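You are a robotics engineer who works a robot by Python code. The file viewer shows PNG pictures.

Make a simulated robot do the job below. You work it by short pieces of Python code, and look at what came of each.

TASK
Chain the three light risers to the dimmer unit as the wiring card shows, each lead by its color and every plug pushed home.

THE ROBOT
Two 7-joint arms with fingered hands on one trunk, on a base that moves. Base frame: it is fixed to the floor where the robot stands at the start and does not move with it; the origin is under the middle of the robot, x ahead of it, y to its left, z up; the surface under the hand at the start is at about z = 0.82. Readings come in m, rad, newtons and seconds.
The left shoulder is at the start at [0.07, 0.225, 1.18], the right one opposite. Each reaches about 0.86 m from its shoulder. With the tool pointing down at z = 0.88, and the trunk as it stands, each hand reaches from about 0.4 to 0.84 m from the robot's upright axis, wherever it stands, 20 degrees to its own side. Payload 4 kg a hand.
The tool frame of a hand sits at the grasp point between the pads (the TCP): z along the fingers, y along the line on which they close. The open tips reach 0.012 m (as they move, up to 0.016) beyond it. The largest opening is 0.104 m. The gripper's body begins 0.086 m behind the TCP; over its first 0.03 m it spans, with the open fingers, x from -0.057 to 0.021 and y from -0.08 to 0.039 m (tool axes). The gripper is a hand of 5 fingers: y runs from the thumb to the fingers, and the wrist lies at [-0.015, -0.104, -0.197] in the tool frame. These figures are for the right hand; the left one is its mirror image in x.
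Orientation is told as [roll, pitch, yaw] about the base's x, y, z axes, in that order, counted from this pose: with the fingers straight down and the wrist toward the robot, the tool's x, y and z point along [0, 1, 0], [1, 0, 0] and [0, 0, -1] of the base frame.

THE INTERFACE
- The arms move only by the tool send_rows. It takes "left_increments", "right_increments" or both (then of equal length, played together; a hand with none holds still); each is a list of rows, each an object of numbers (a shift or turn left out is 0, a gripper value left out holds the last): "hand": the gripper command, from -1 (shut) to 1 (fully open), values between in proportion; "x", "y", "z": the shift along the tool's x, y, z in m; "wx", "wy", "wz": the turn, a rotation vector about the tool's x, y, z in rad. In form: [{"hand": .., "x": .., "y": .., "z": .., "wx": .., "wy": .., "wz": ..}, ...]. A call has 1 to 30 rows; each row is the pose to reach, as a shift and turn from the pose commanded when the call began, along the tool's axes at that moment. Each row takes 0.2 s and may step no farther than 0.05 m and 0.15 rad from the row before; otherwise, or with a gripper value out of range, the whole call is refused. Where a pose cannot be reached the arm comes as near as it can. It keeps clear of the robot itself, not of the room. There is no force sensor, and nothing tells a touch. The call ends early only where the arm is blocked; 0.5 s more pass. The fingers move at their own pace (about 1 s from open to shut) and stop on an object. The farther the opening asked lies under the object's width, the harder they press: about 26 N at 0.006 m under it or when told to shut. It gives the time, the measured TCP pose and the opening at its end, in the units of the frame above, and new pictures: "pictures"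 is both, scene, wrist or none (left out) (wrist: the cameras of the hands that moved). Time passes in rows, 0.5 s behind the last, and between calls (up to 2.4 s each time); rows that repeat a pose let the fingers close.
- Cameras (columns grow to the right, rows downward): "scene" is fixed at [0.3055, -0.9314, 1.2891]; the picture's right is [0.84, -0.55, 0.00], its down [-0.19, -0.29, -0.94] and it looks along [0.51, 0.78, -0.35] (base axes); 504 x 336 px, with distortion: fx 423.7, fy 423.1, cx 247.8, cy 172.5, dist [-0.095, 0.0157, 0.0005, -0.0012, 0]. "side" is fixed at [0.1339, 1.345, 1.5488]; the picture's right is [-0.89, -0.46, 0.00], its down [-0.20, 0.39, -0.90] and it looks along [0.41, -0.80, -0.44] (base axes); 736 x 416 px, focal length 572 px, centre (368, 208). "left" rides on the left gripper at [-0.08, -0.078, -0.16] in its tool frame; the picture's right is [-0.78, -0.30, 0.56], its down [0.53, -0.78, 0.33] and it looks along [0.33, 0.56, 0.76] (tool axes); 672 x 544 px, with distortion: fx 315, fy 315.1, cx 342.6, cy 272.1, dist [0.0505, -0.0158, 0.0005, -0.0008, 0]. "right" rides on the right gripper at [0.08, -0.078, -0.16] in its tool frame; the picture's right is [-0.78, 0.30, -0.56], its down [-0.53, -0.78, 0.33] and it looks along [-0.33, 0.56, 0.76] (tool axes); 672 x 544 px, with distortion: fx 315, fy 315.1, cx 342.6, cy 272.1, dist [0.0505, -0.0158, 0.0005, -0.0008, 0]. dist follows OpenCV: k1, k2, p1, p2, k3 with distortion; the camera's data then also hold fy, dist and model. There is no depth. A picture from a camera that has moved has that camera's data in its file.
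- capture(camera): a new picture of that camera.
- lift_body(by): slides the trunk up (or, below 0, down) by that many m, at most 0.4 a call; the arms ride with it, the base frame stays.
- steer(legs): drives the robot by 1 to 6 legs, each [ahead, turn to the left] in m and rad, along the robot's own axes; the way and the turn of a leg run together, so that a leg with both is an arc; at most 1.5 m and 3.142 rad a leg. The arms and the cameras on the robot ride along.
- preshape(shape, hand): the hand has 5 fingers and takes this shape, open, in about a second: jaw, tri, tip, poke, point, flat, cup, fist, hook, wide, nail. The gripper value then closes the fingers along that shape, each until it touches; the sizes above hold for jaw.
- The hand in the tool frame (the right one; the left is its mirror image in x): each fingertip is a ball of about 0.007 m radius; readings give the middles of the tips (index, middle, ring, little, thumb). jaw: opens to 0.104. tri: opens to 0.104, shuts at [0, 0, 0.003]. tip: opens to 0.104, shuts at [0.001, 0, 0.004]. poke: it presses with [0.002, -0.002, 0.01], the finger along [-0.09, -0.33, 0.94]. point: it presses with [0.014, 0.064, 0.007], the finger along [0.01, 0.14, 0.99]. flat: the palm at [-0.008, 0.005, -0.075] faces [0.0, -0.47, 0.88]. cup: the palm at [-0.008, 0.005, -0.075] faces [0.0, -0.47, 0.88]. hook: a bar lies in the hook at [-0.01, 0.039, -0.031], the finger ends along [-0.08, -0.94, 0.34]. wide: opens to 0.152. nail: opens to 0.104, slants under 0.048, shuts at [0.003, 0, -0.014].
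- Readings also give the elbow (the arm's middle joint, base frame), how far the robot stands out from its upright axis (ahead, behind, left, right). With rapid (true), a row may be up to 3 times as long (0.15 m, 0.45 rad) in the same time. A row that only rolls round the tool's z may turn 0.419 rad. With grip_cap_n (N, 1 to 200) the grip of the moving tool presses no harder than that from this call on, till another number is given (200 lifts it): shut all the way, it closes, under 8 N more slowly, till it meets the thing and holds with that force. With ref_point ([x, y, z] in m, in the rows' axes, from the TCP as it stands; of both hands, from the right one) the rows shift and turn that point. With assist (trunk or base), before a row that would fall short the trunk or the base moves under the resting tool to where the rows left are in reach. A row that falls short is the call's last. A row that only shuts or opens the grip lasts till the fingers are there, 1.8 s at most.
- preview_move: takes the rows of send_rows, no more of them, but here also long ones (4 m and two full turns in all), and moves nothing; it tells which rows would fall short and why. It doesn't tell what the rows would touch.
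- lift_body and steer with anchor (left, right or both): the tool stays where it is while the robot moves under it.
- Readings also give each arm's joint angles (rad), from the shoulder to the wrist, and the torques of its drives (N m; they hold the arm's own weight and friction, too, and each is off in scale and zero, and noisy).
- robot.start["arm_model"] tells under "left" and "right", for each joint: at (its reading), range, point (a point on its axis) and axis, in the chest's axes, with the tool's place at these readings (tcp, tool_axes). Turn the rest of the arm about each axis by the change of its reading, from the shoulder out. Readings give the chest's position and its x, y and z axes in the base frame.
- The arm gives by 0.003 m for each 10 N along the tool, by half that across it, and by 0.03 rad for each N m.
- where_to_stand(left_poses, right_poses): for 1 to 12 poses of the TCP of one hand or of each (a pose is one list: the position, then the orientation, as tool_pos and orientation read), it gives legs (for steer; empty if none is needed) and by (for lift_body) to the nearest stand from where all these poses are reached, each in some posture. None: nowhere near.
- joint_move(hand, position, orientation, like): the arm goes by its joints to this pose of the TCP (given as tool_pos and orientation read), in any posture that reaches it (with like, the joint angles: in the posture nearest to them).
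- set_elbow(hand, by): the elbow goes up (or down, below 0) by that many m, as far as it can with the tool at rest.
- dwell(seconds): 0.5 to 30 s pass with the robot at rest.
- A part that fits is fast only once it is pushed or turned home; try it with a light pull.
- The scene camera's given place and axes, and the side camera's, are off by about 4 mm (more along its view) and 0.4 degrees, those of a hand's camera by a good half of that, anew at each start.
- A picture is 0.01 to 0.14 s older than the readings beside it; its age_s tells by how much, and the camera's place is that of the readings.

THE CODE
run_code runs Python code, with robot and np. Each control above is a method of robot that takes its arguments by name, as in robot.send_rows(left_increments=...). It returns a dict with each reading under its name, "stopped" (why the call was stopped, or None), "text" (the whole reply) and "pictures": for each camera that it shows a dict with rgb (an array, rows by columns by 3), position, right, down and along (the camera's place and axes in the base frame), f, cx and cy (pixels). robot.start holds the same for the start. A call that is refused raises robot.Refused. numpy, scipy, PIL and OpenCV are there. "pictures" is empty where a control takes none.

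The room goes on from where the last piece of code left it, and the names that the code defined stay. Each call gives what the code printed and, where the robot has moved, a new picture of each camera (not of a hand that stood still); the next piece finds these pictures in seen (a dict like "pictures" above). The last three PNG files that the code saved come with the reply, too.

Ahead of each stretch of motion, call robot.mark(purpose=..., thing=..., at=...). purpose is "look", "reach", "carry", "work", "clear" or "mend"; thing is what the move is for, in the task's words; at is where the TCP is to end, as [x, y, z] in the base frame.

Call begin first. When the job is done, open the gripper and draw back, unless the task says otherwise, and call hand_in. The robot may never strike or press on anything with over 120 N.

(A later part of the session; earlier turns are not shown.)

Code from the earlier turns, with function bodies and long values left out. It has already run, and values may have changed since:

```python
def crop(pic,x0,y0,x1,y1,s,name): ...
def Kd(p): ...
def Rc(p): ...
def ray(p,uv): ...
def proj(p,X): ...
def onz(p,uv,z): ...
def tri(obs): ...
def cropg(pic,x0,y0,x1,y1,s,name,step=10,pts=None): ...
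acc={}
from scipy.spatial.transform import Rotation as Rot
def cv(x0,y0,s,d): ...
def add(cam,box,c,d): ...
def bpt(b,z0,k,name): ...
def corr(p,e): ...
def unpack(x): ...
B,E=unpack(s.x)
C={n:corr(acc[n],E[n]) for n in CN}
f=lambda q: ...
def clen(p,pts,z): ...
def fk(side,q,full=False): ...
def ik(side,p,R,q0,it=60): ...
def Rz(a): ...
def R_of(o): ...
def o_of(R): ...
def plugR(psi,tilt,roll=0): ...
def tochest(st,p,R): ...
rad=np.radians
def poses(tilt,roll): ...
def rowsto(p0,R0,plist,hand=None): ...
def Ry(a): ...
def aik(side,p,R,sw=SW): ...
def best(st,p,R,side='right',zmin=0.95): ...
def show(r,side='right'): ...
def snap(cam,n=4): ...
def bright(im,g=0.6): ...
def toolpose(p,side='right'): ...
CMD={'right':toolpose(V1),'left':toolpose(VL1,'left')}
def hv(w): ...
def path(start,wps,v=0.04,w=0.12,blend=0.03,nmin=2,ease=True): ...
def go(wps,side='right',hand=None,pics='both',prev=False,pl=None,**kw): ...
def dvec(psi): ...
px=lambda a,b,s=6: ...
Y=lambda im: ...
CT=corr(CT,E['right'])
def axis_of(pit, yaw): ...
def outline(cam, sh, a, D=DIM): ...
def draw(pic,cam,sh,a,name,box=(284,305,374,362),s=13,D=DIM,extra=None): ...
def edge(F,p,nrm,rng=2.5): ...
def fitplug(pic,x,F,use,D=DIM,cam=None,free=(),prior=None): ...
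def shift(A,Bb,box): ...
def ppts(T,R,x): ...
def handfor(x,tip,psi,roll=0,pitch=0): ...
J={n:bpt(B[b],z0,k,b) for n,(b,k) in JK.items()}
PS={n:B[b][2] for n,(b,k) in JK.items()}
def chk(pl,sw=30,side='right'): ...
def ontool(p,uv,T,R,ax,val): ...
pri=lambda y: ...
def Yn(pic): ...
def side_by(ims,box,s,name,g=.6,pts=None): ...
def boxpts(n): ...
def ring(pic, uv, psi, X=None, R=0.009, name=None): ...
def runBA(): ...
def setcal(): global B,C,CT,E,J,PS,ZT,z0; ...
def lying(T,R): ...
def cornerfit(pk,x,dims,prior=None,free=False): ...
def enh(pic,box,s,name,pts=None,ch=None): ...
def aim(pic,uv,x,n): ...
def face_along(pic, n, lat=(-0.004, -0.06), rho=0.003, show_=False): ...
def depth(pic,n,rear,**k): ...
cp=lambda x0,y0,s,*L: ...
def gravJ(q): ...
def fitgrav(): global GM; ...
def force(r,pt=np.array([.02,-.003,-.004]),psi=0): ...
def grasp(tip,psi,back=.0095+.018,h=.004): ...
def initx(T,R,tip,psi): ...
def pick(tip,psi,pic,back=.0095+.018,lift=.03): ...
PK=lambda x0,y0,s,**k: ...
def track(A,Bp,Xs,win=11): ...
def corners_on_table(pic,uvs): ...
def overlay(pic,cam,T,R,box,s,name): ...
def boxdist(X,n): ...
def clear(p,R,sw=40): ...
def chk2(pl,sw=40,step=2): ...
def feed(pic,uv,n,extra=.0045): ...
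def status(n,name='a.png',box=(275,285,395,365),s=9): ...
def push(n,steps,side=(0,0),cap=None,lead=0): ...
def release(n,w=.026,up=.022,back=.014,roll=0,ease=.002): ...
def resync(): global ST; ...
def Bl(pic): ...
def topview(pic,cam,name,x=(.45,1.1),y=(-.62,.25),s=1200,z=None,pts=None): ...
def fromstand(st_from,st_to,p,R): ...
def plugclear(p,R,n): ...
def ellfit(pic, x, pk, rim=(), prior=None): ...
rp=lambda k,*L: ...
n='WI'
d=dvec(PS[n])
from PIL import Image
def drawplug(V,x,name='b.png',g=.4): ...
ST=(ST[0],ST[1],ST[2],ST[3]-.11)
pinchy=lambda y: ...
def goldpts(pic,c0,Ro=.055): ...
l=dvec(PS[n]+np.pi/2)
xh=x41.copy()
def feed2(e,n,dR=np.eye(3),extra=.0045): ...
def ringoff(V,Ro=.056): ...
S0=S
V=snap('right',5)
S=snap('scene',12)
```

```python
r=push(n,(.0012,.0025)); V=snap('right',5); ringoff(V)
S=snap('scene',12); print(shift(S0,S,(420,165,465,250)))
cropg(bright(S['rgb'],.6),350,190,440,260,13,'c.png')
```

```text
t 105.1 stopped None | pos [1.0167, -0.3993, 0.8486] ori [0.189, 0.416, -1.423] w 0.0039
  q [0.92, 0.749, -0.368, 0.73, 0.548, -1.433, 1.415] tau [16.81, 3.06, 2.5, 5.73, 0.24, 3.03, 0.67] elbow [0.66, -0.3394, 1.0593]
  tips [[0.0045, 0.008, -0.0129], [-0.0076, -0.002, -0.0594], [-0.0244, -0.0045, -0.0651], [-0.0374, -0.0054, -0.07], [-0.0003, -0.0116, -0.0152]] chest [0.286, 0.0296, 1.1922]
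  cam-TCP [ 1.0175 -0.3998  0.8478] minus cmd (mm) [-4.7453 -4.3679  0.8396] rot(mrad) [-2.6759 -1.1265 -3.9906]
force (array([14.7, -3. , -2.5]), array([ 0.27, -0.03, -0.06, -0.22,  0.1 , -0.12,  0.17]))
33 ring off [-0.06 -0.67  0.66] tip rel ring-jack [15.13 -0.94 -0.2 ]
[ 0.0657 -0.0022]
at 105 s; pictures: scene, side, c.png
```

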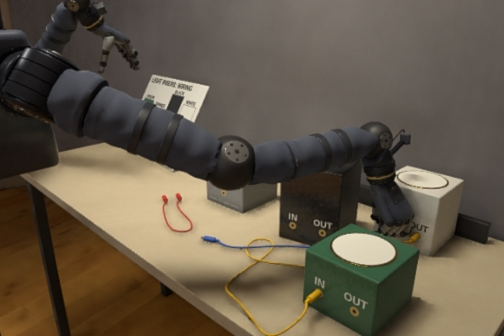

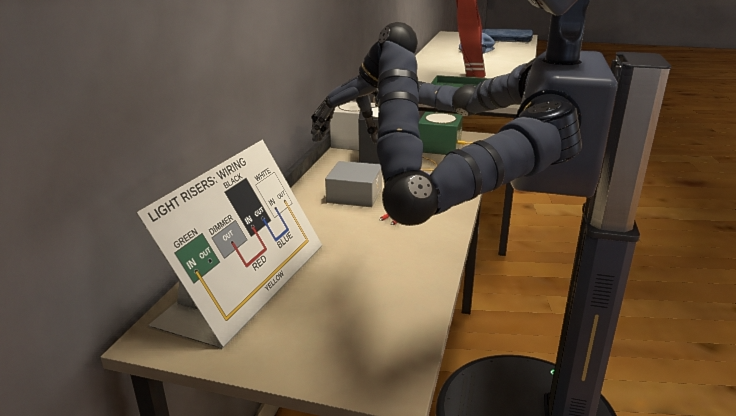

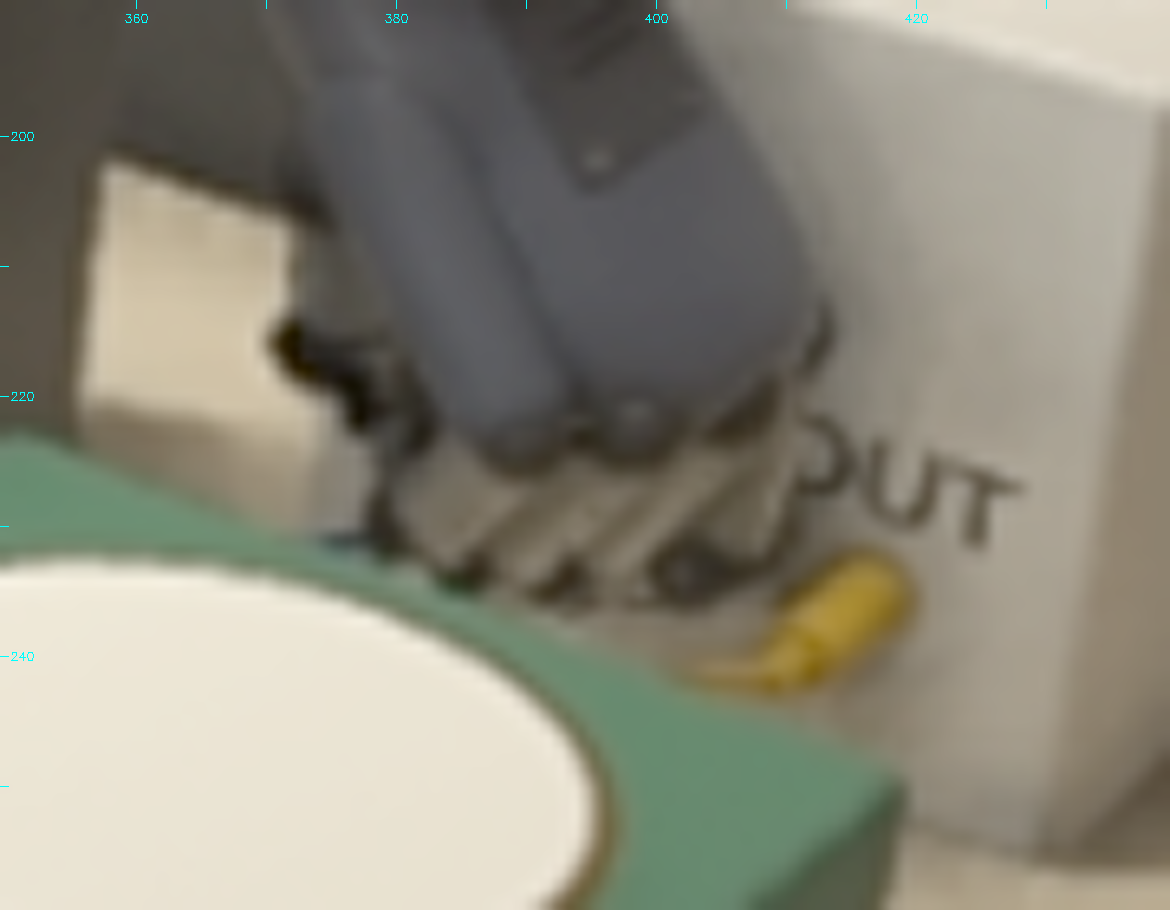

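```python
robot.mark(purpose='work',thing='light pull on blue plug in white IN',at=[float(v) for v in CMD['right'][0]-.0125*d])
r=push(n,(-.003,-.007,-.0105,-.0125)); V=snap('right',5); ringoff(V)
cropg(bright(V['rgb'],.4),340,320,400,365,18,'a.png')
```

```text
t 106.4 stopped None | pos [1.0139, -0.3973, 0.8497] ori [0.196, 0.418, -1.416] w 0.004
  q [0.871, 0.773, -0.347, 0.81, 0.567, -1.454, 1.435] tau [10.29, 6.82, 1.88, 2.96, -0.17, -0.86, -0.24] elbow [0.6506, -0.3526, 1.0543]
  tips [[0.0045, 0.008, -0.0129], [-0.0076, -0.002, -0.0594], [-0.0244, -0.0045, -0.0651], [-0.0374, -0.0054, -0.07], [0.0029, -0.0117, -0.0144]] chest [0.2913, 0.0308, 1.192]
  cam-TCP [ 1.0122 -0.3973  0.8478] minus cmd (mm) [2.2522 0.6085 0.8518] rot(mrad) [-0.9325 -4.7674  2.9507]
force (array([-5.4,  1.5, -0.1]), array([-0.49,  0.36,  0.35,  0.04,  0.06,  0.04, -0.02]))
34 ring off [-2.15  1.33  0.96] tip rel ring-jack [12.54  0.72 -0.39]
at 106 s; pictures: scene, left, side, a.png
```

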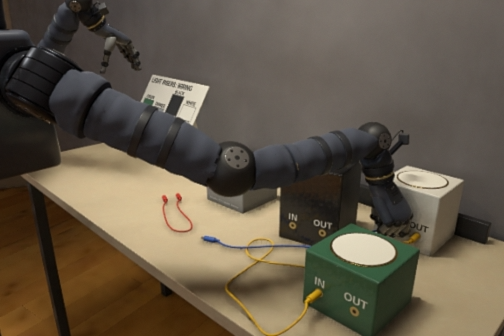

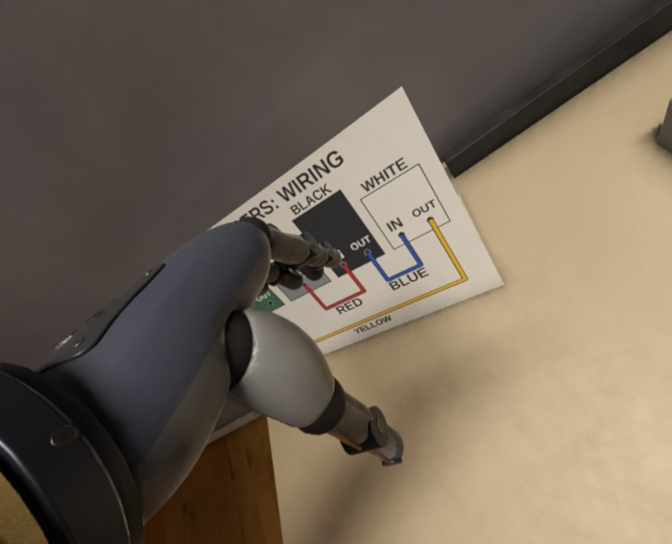

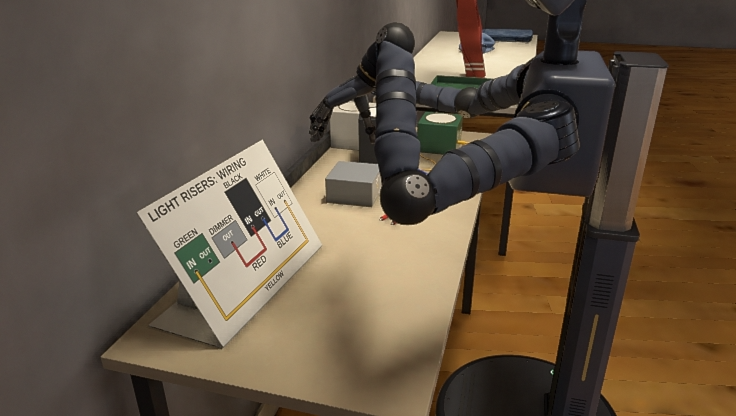

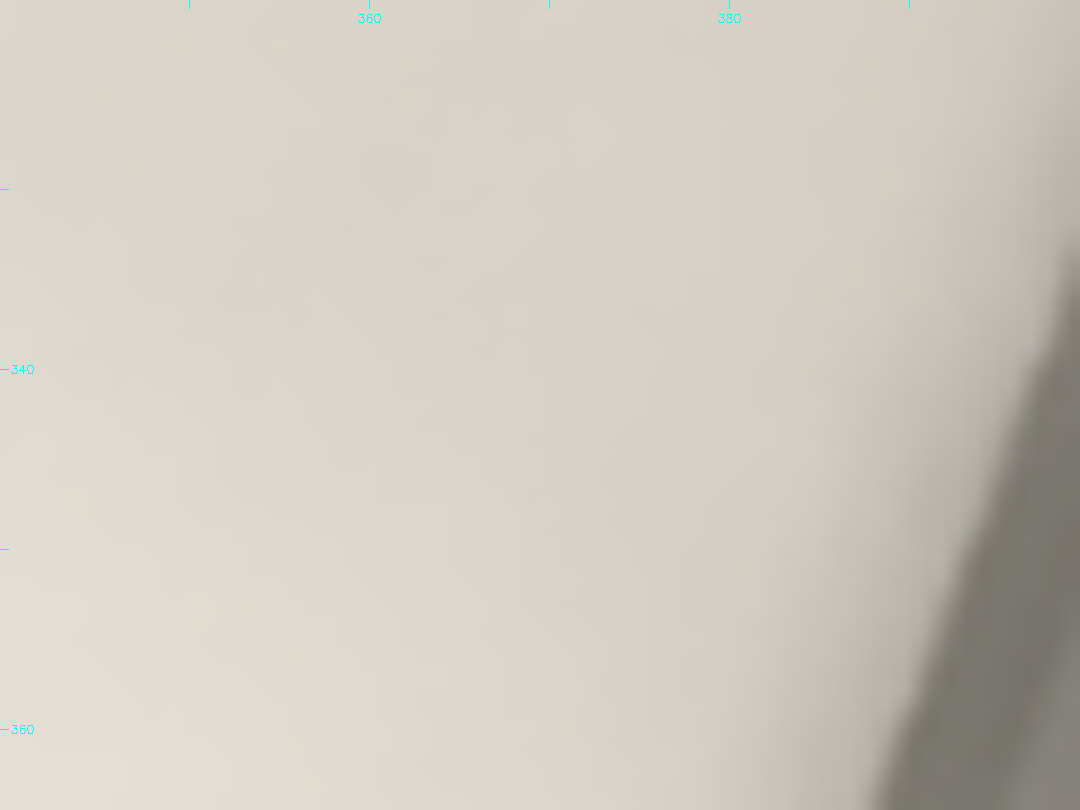

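```python
SC=snap('scene',16); SD=snap('side',16)
cropg(bright(SC['rgb'],.7),190,215,330,275,9,'a.png'); cropg(bright(SD['rgb'],.7),360,150,500,235,9,'b.png'); topview(SC,C['scene'],'c.png')
p,R=CMD['right']; p=p+.003*d; pin=xh[:3]-.016*axis_of(*xh[3:5]); P0=p+R@pin
u=np.array([0,0,1.])*np.cos(rad(24))-l*np.sin(rad(24))
for up,back,dt in ((0,0,0),(.007,.001,2),(.016,.006,7),(.022,.012,12),(.03,.014,12)):
    R1=Rot.from_rotvec(-l*rad(dt)).as_matrix()@R; p1=P0+up*u-back*d-R1@pin
    o,m,q=clear(p1,R1); print(up,{k:v for k,v in o.items() if v[0]<45},plugclear(p1,R1,'WO'),round(m,2),'cam along',round((p1+R1@CT['position']-J[n])@d*1000,1))
```

```text
0 {'K': (25, 26), 'W': (3, 15), 'T': (24, 1)} (8, 2) 0.54 cam along 35.2
0.007 {'K': (26, 21), 'W': (5, 15), 'T': (30, 1)} (7, 2) 0.54 cam along 28.0
0.016 {'K': (26, 21), 'W': (12, 14), 'T': (38, 1)} (8, 2) 0.57 cam along 7.3
0.022 {'K': (24, 21), 'W': (18, 1), 'T': (44, 1)} (10, 2) 0.61 cam along -14.6
0.03 {'K': (27, 21), 'W': (20, 1)} (16, 2) 0.6 cam along -16.6
at 106 s; pictures: a.png, b.png, c.png
```

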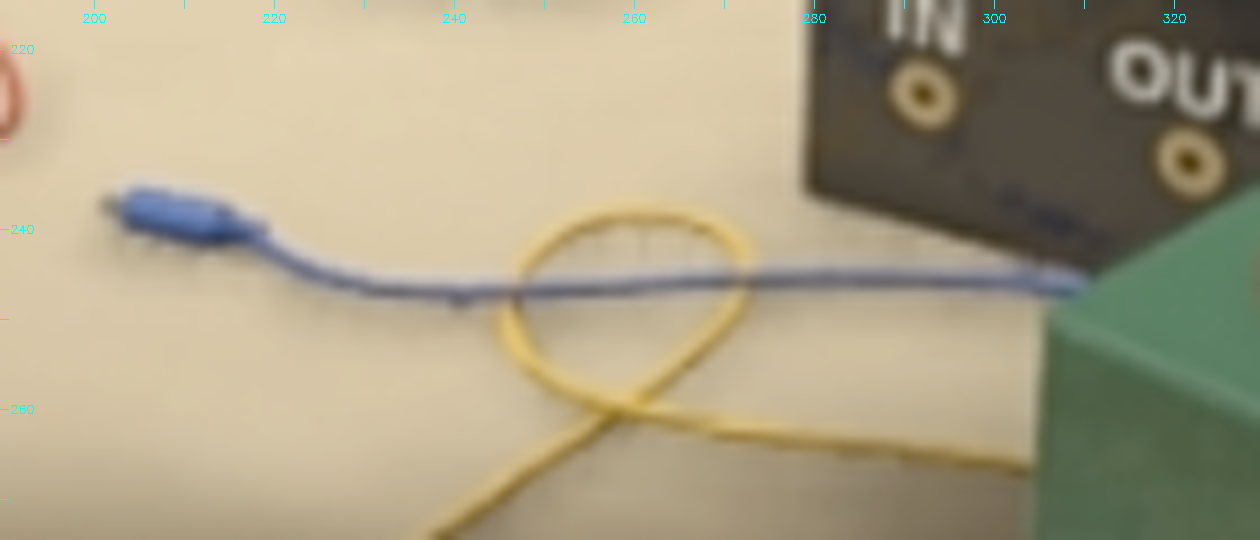

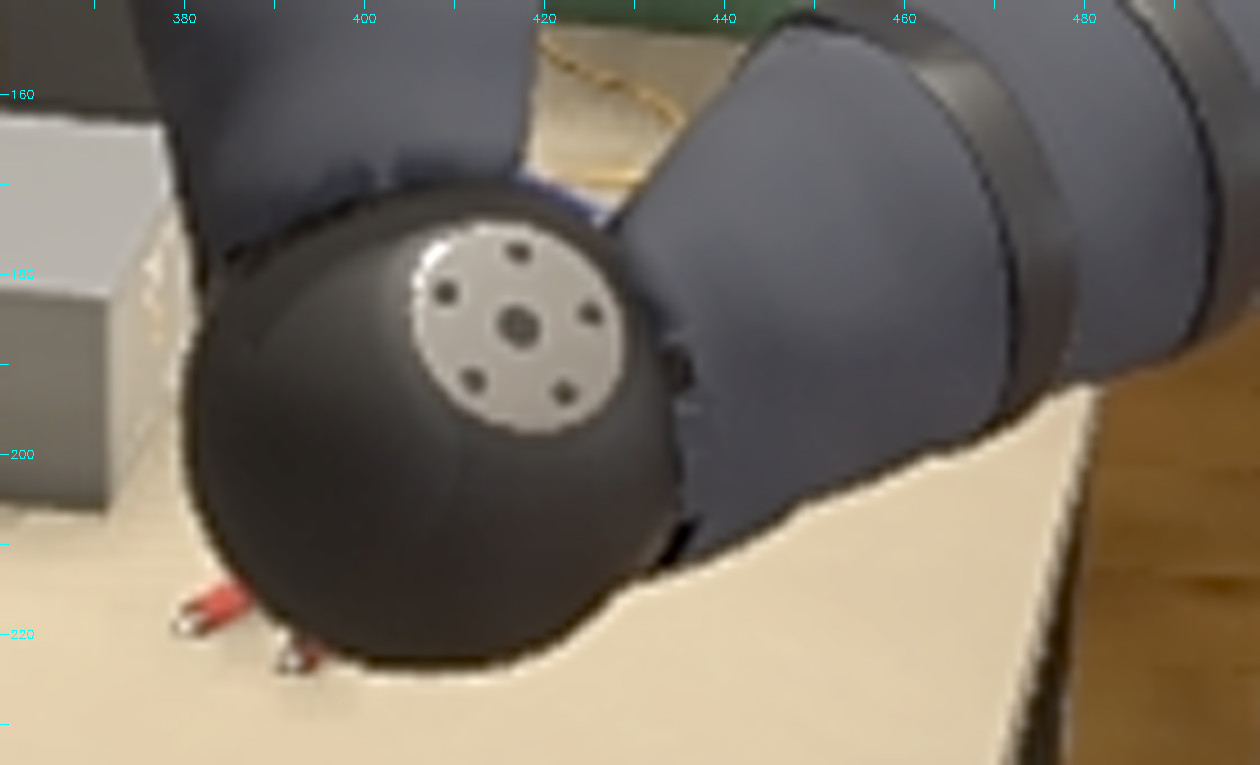

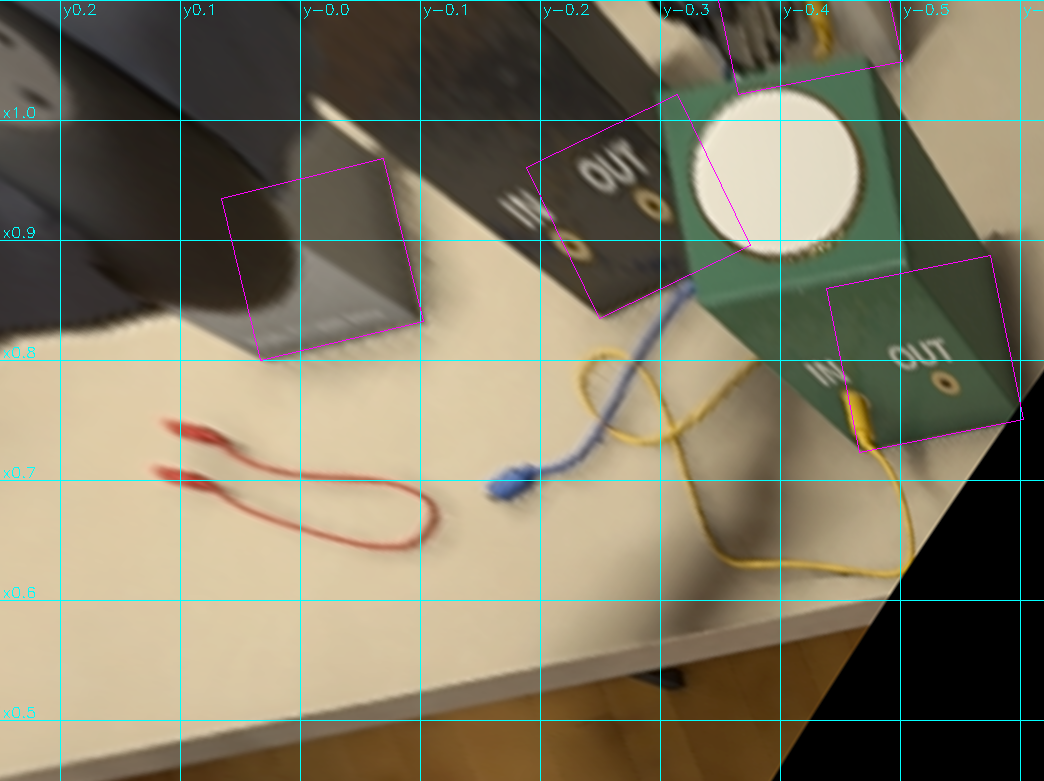

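```python
seq=[(0,0,0),(0,0,0),(0,0,0),(.007,.001,2),(.016,.006,7),(.024,.012,12)]
pl=[]
for up,back,dt in seq:
    R1=Rot.from_rotvec(-l*rad(dt)).as_matrix()@R; pl.append((P0+up*u-back*d-R1@pin,R1))
robot.mark(purpose='clear',thing='blue plug in white IN',at=[float(v) for v in pl[-1][0]])
r=go(None,pl=pl,hand=[None]+[hv(.019)]*5); print(force(r,psi=PS[n]))
V=snap('right',8); cam=corr(V,E['right']); u0=proj(cam,J[n]); print(u0)
cropg(bright(V['rgb'],.5),int(u0[0])-25,int(u0[1])-30,int(u0[0])+65,int(u0[1])+45,13,'a.png',pts=proj(cam,[J[n]-k*d+s*.006*l for k in (0,.026) for s in (-1,1)]))
Image.fromarray(bright(V['rgb'],.7)).resize((1344,1088),Image.BICUBIC).save('c.png')
```

```text
t 108.9 stopped None | pos [1.0067, -0.4109, 0.8698] ori [0.414, 0.42, -1.332] w 0.0203
  q [0.637, 0.88, -0.197, 1.091, 0.665, -1.358, 1.524] tau [11.96, 8.25, 3.09, 3.35, -0.08, 0.42, -0.08] elbow [0.6034, -0.3892, 1.0328]
  tips [[0.0034, 0.0171, -0.014], [-0.0093, -0.0041, -0.0479], [-0.0249, -0.0069, -0.0566], [-0.0359, -0.0076, -0.0619], [0.0024, -0.0172, -0.0147]] chest [0.2889, 0.0309, 1.1936]
  cam-TCP [ 1.0071 -0.4106  0.8701] minus cmd (mm) [ 1.9121 -1.8568  0.9548] rot(mrad) [-0.136   3.7489 -1.6206]
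(array([-0.2,  0.5,  0.7]), array([ 0.89, -0.16, -0.02, -0.62,  0.01, -0.01, -0.05]))
[299.4878 329.4836]
at 109 s; pictures: scene, right, side, a.png, c.png
```

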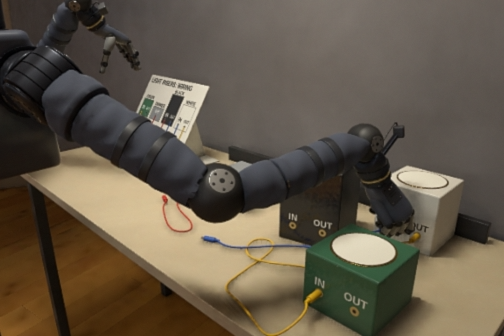

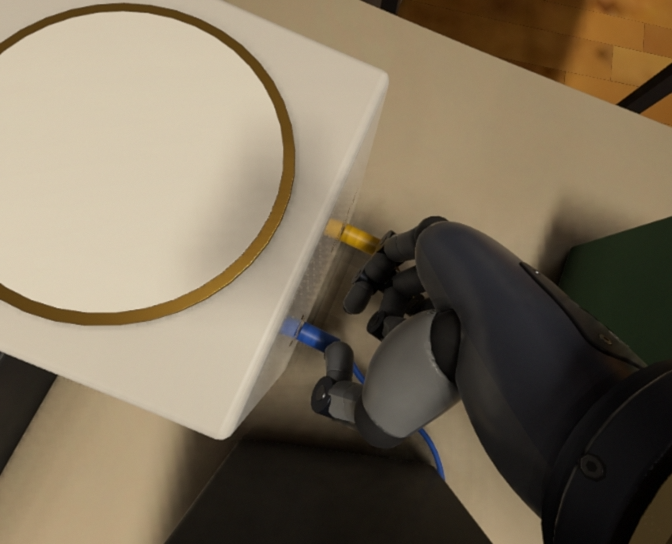

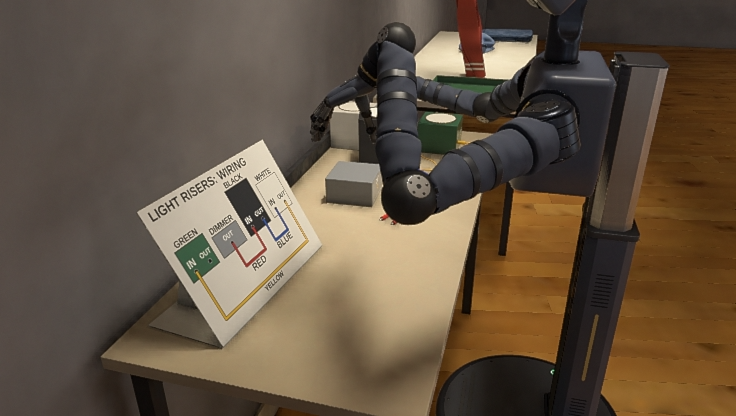

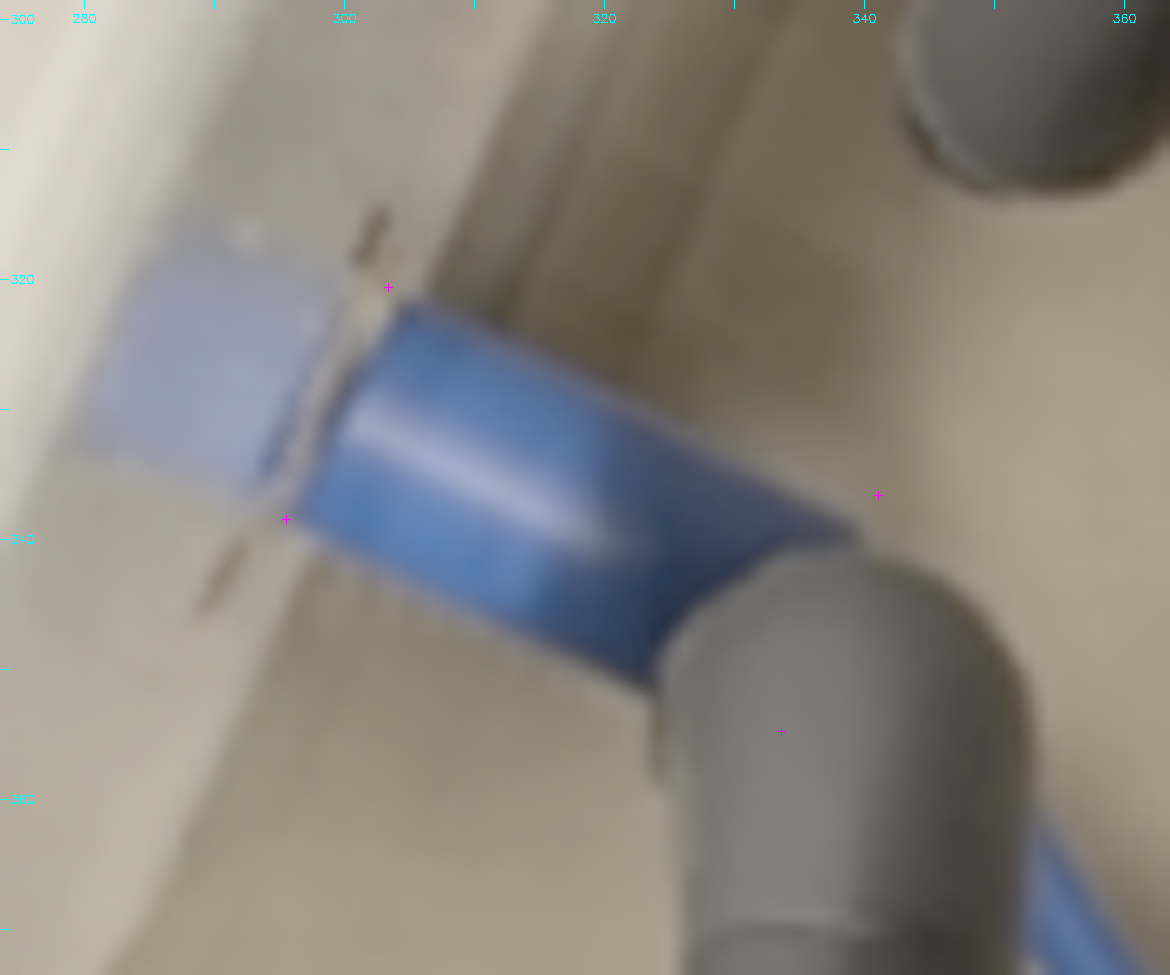

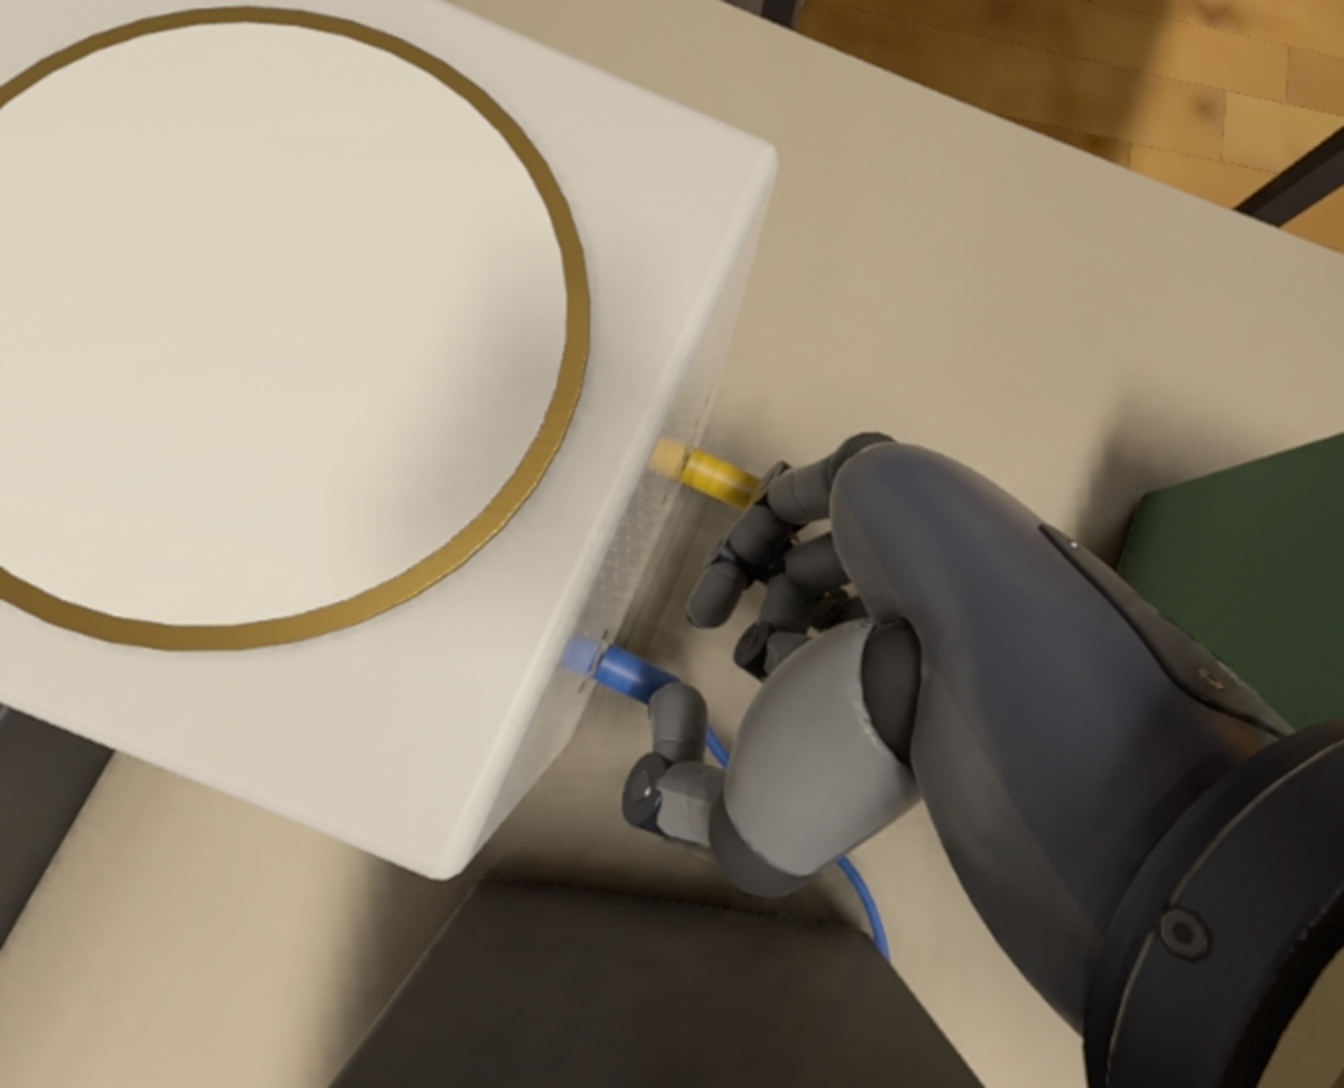

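```python
V=snap('right',24); cam=corr(V,E['right'])
for nm,f in (('WI','a.png'),('WO','b.png')):
    u0=proj(cam,J[nm]); cropg(bright(V['rgb'],.7),int(u0[0])-18,int(u0[1])-18,int(u0[0])+22,int(u0[1])+18,24,f)
from scipy.ndimage import map_coordinates as mc
for nm,lo in (('WI',.0008),('WO',.0008)):
    ks=np.arange(-.005,.0051,.0004)
    prof=np.mean([[mc(V['rgb'][...,c].astype(float),proj(cam,J[nm]+(lo+s)*l+[0,0,.0055]-ks[:,None]*d)[:,::-1].T,order=3) for c in range(3)] for s in (-.002,-.001,0,.001,.002)],0)
    print(nm); print(np.c_[ks*1000,prof.T,prof[2]-prof[0]].round(1))
```

```text
WI
[[ -5.   91.7 100.3 129.9  38.2]
 [ -4.6  92.6 101.2 130.8  38.2]
 [ -4.2  92.9 101.8 131.2  38.3]
 [ -3.8  92.4 101.7 131.4  38.9]
 [ -3.4  92.  101.2 131.5  39.5]
 [ -3.   91.8 101.1 131.9  40.1]
 [ -2.6  90.8 100.  130.9  40.1]
 [ -2.2  83.9  92.6 122.4  38.4]
 [ -1.8  71.9  79.2 106.   34.1]
 [ -1.4  68.9  73.7  95.3  26.4]
 [ -1.   79.3  80.5  95.3  16. ]
 [ -0.6  84.9  83.6  92.3   7.4]
 [ -0.2  73.4  72.1  80.1   6.7]
 [  0.2  54.5  56.   69.9  15.4]
 [  0.6  43.4  49.9  73.7  30.3]
 [  1.   47.1  59.2  93.   45.9]
 [  1.4  58.2  74.2 115.3  57.1]
 [  1.8  64.2  82.1 126.7  62.5]
 [  2.2  64.3  82.6 128.3  64. ]
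 [  2.6  63.3  81.7 127.1  63.8]
 [  3.   62.9  81.2 126.5  63.6]
 [  3.4  63.2  81.4 127.3  64. ]
 [  3.8  63.9  82.4 129.   65.1]
 [  4.2  64.7  84.1 131.5  66.8]
 [  4.6  65.9  85.9 134.4  68.5]
 [  5.   67.6  87.9 137.6  70. ]]
WO
[[  -5.   166.5  130.6   65.8 -100.7]
 [  -4.6  166.5  130.5   65.1 -101.4]
 [  -4.2  166.6  130.5   64.5 -102.1]
 [  -3.8  166.9  130.8   64.1 -102.8]
 [  -3.4  167.   130.7   63.9 -103.1]
 [  -3.   166.8  130.6   64.3 -102.5]
 [  -2.6  165.8  130.2   65.4 -100.4]
 [  -2.2  162.   127.6   66.   -96. ]
 [  -1.8  152.2  119.9   63.2  -89. ]
 [  -1.4  137.1  107.8   57.4  -79.7]
 [  -1.   122.7   96.7   52.5  -70.3]
 [  -0.6  108.9   84.9   44.6  -64.3]
 [  -0.2   95.    71.    30.2  -64.8]
 [   0.2   93.9   68.4   21.5  -72.5]
 [   0.6  113.2   84.6   28.   -85.3]
 [   1.   139.2  106.9   40.4  -98.8]
 [   1.4  157.   121.9   47.7 -109.3]
 [   1.8  164.7  127.8   49.1 -115.5]
 [   2.2  165.6  128.2   47.9 -117.8]
 [   2.6  163.6  126.2   45.8 -117.8]
 [   3.   161.3  124.    43.9 -117.4]
 [   3.4  160.4  123.    42.9 -117.6]
 [   3.8  162.1  124.4   43.2 -118.9]
 [   4.2  166.4  128.1   44.7 -121.7]
 [   4.6  172.5  133.1   47.  -125.5]
 [   5.   178.5  137.9   49.4 -129.1]]
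at 109 s; pictures: a.png, b.png
```

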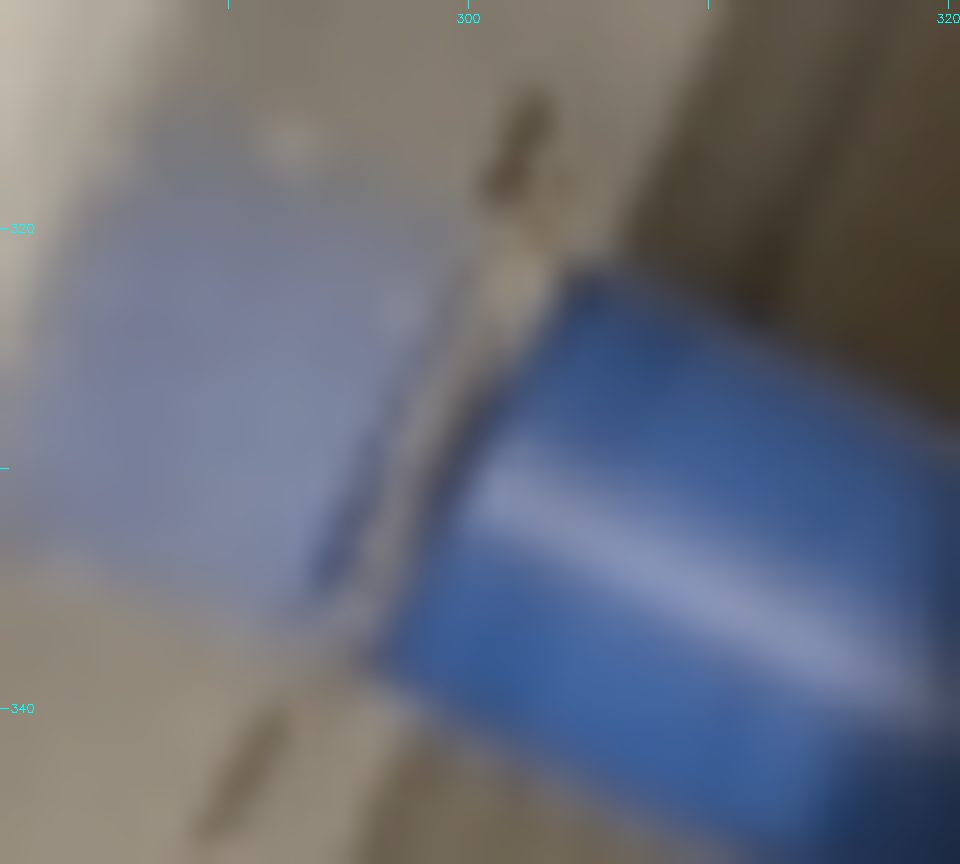

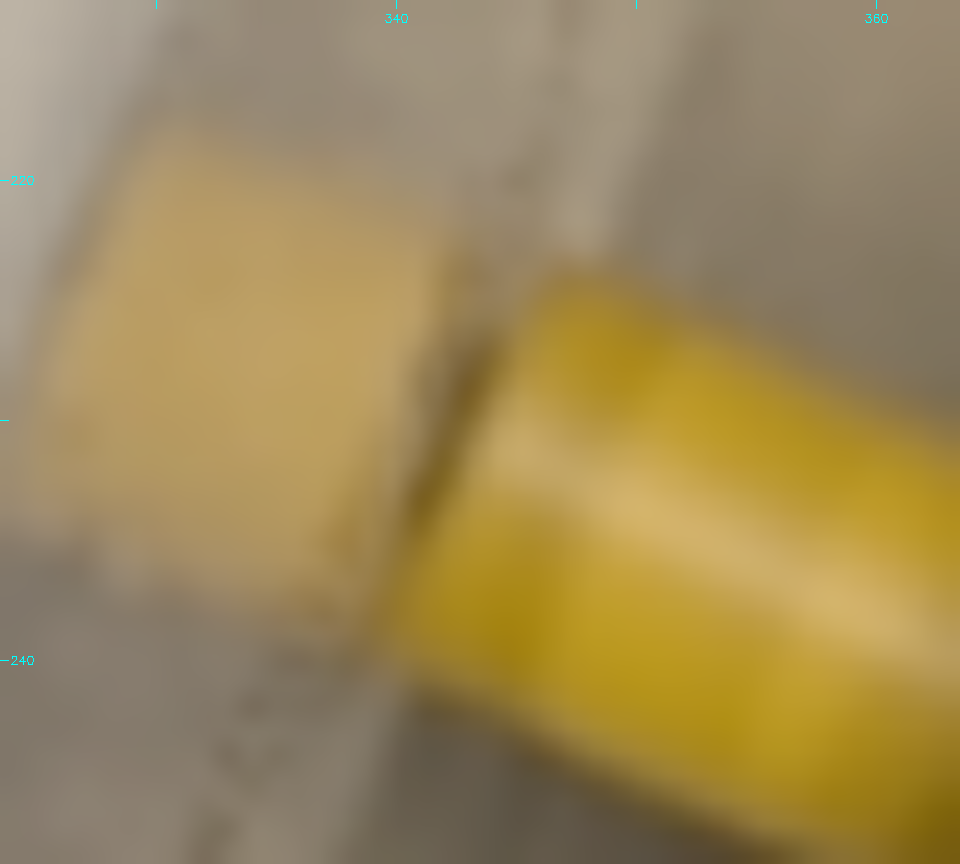

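```python
p,R=CMD['right']; chk2([(p+[0,0,k],R) for k in (.0,.02)],step=1)
robot.mark(purpose='clear',thing='blue plug in white IN',at=[float(v) for v in p+[0,0,.11]])
r=robot.lift_body(by=0.11); show(r,'right')
CMD['right']=(CMD['right'][0]+[0,0,.11],CMD['right'][1]); ST=(ST[0],ST[1],ST[2],ST[3]+.11)
V=snap('right',4); T,R=toolpose(V); print((T-CMD['right'][0])*1000)
SC=snap('scene',16); SD=snap('side',16)
cropg(bright(SC['rgb'],.7),192,225,232,255,28,'a.png'); cropg(bright(SD['rgb'],.7),415,165,455,200,26,'b.png'); cropg(bright(SC['rgb'],.7),340,190,460,270,10,'c.png')
```

```text
[ 1.005 -0.409  0.869] {'K': (25, 21), 'W': (18, 1)} (np.float64(0.61), array([ 0.62,  0.81, -0.07,  1.09,  0.56, -1.4 ,  1.46]))
[ 1.005 -0.409  0.889] {'K': (30, 21), 'W': (18, 1)} (np.float64(0.57), array([ 0.64,  0.83, -0.07,  1.12,  0.57, -1.44,  1.47]))
[ 1.005 -0.409  0.889] {'K': (30, 21), 'W': (18, 1)} (np.float64(0.57), array([ 0.64,  0.83, -0.07,  1.12,  0.57, -1.44,  1.47]))
t 110.8 stopped None | pos [1.0073, -0.4088, 0.979] ori [0.409, 0.421, -1.332] w 0.0203
  q [0.642, 0.89, -0.216, 1.094, 0.679, -1.358, 1.532] tau [11.39, 8.78, 2.9, 3.63, -0.12, 0.3, -0.05] elbow [0.6017, -0.3886, 1.1423]
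  tips [[0.0034, 0.0171, -0.014], [-0.0093, -0.0041, -0.0479], [-0.0249, -0.0069, -0.0566], [-0.0359, -0.0076, -0.0619], [0.0024, -0.0172, -0.0147]] chest [0.2887, 0.0304, 1.3009]
[ 1.0056 -0.7185 -0.3202]
at 111 s; pictures: scene, right, left, side, a.png, b.png, c.png
```

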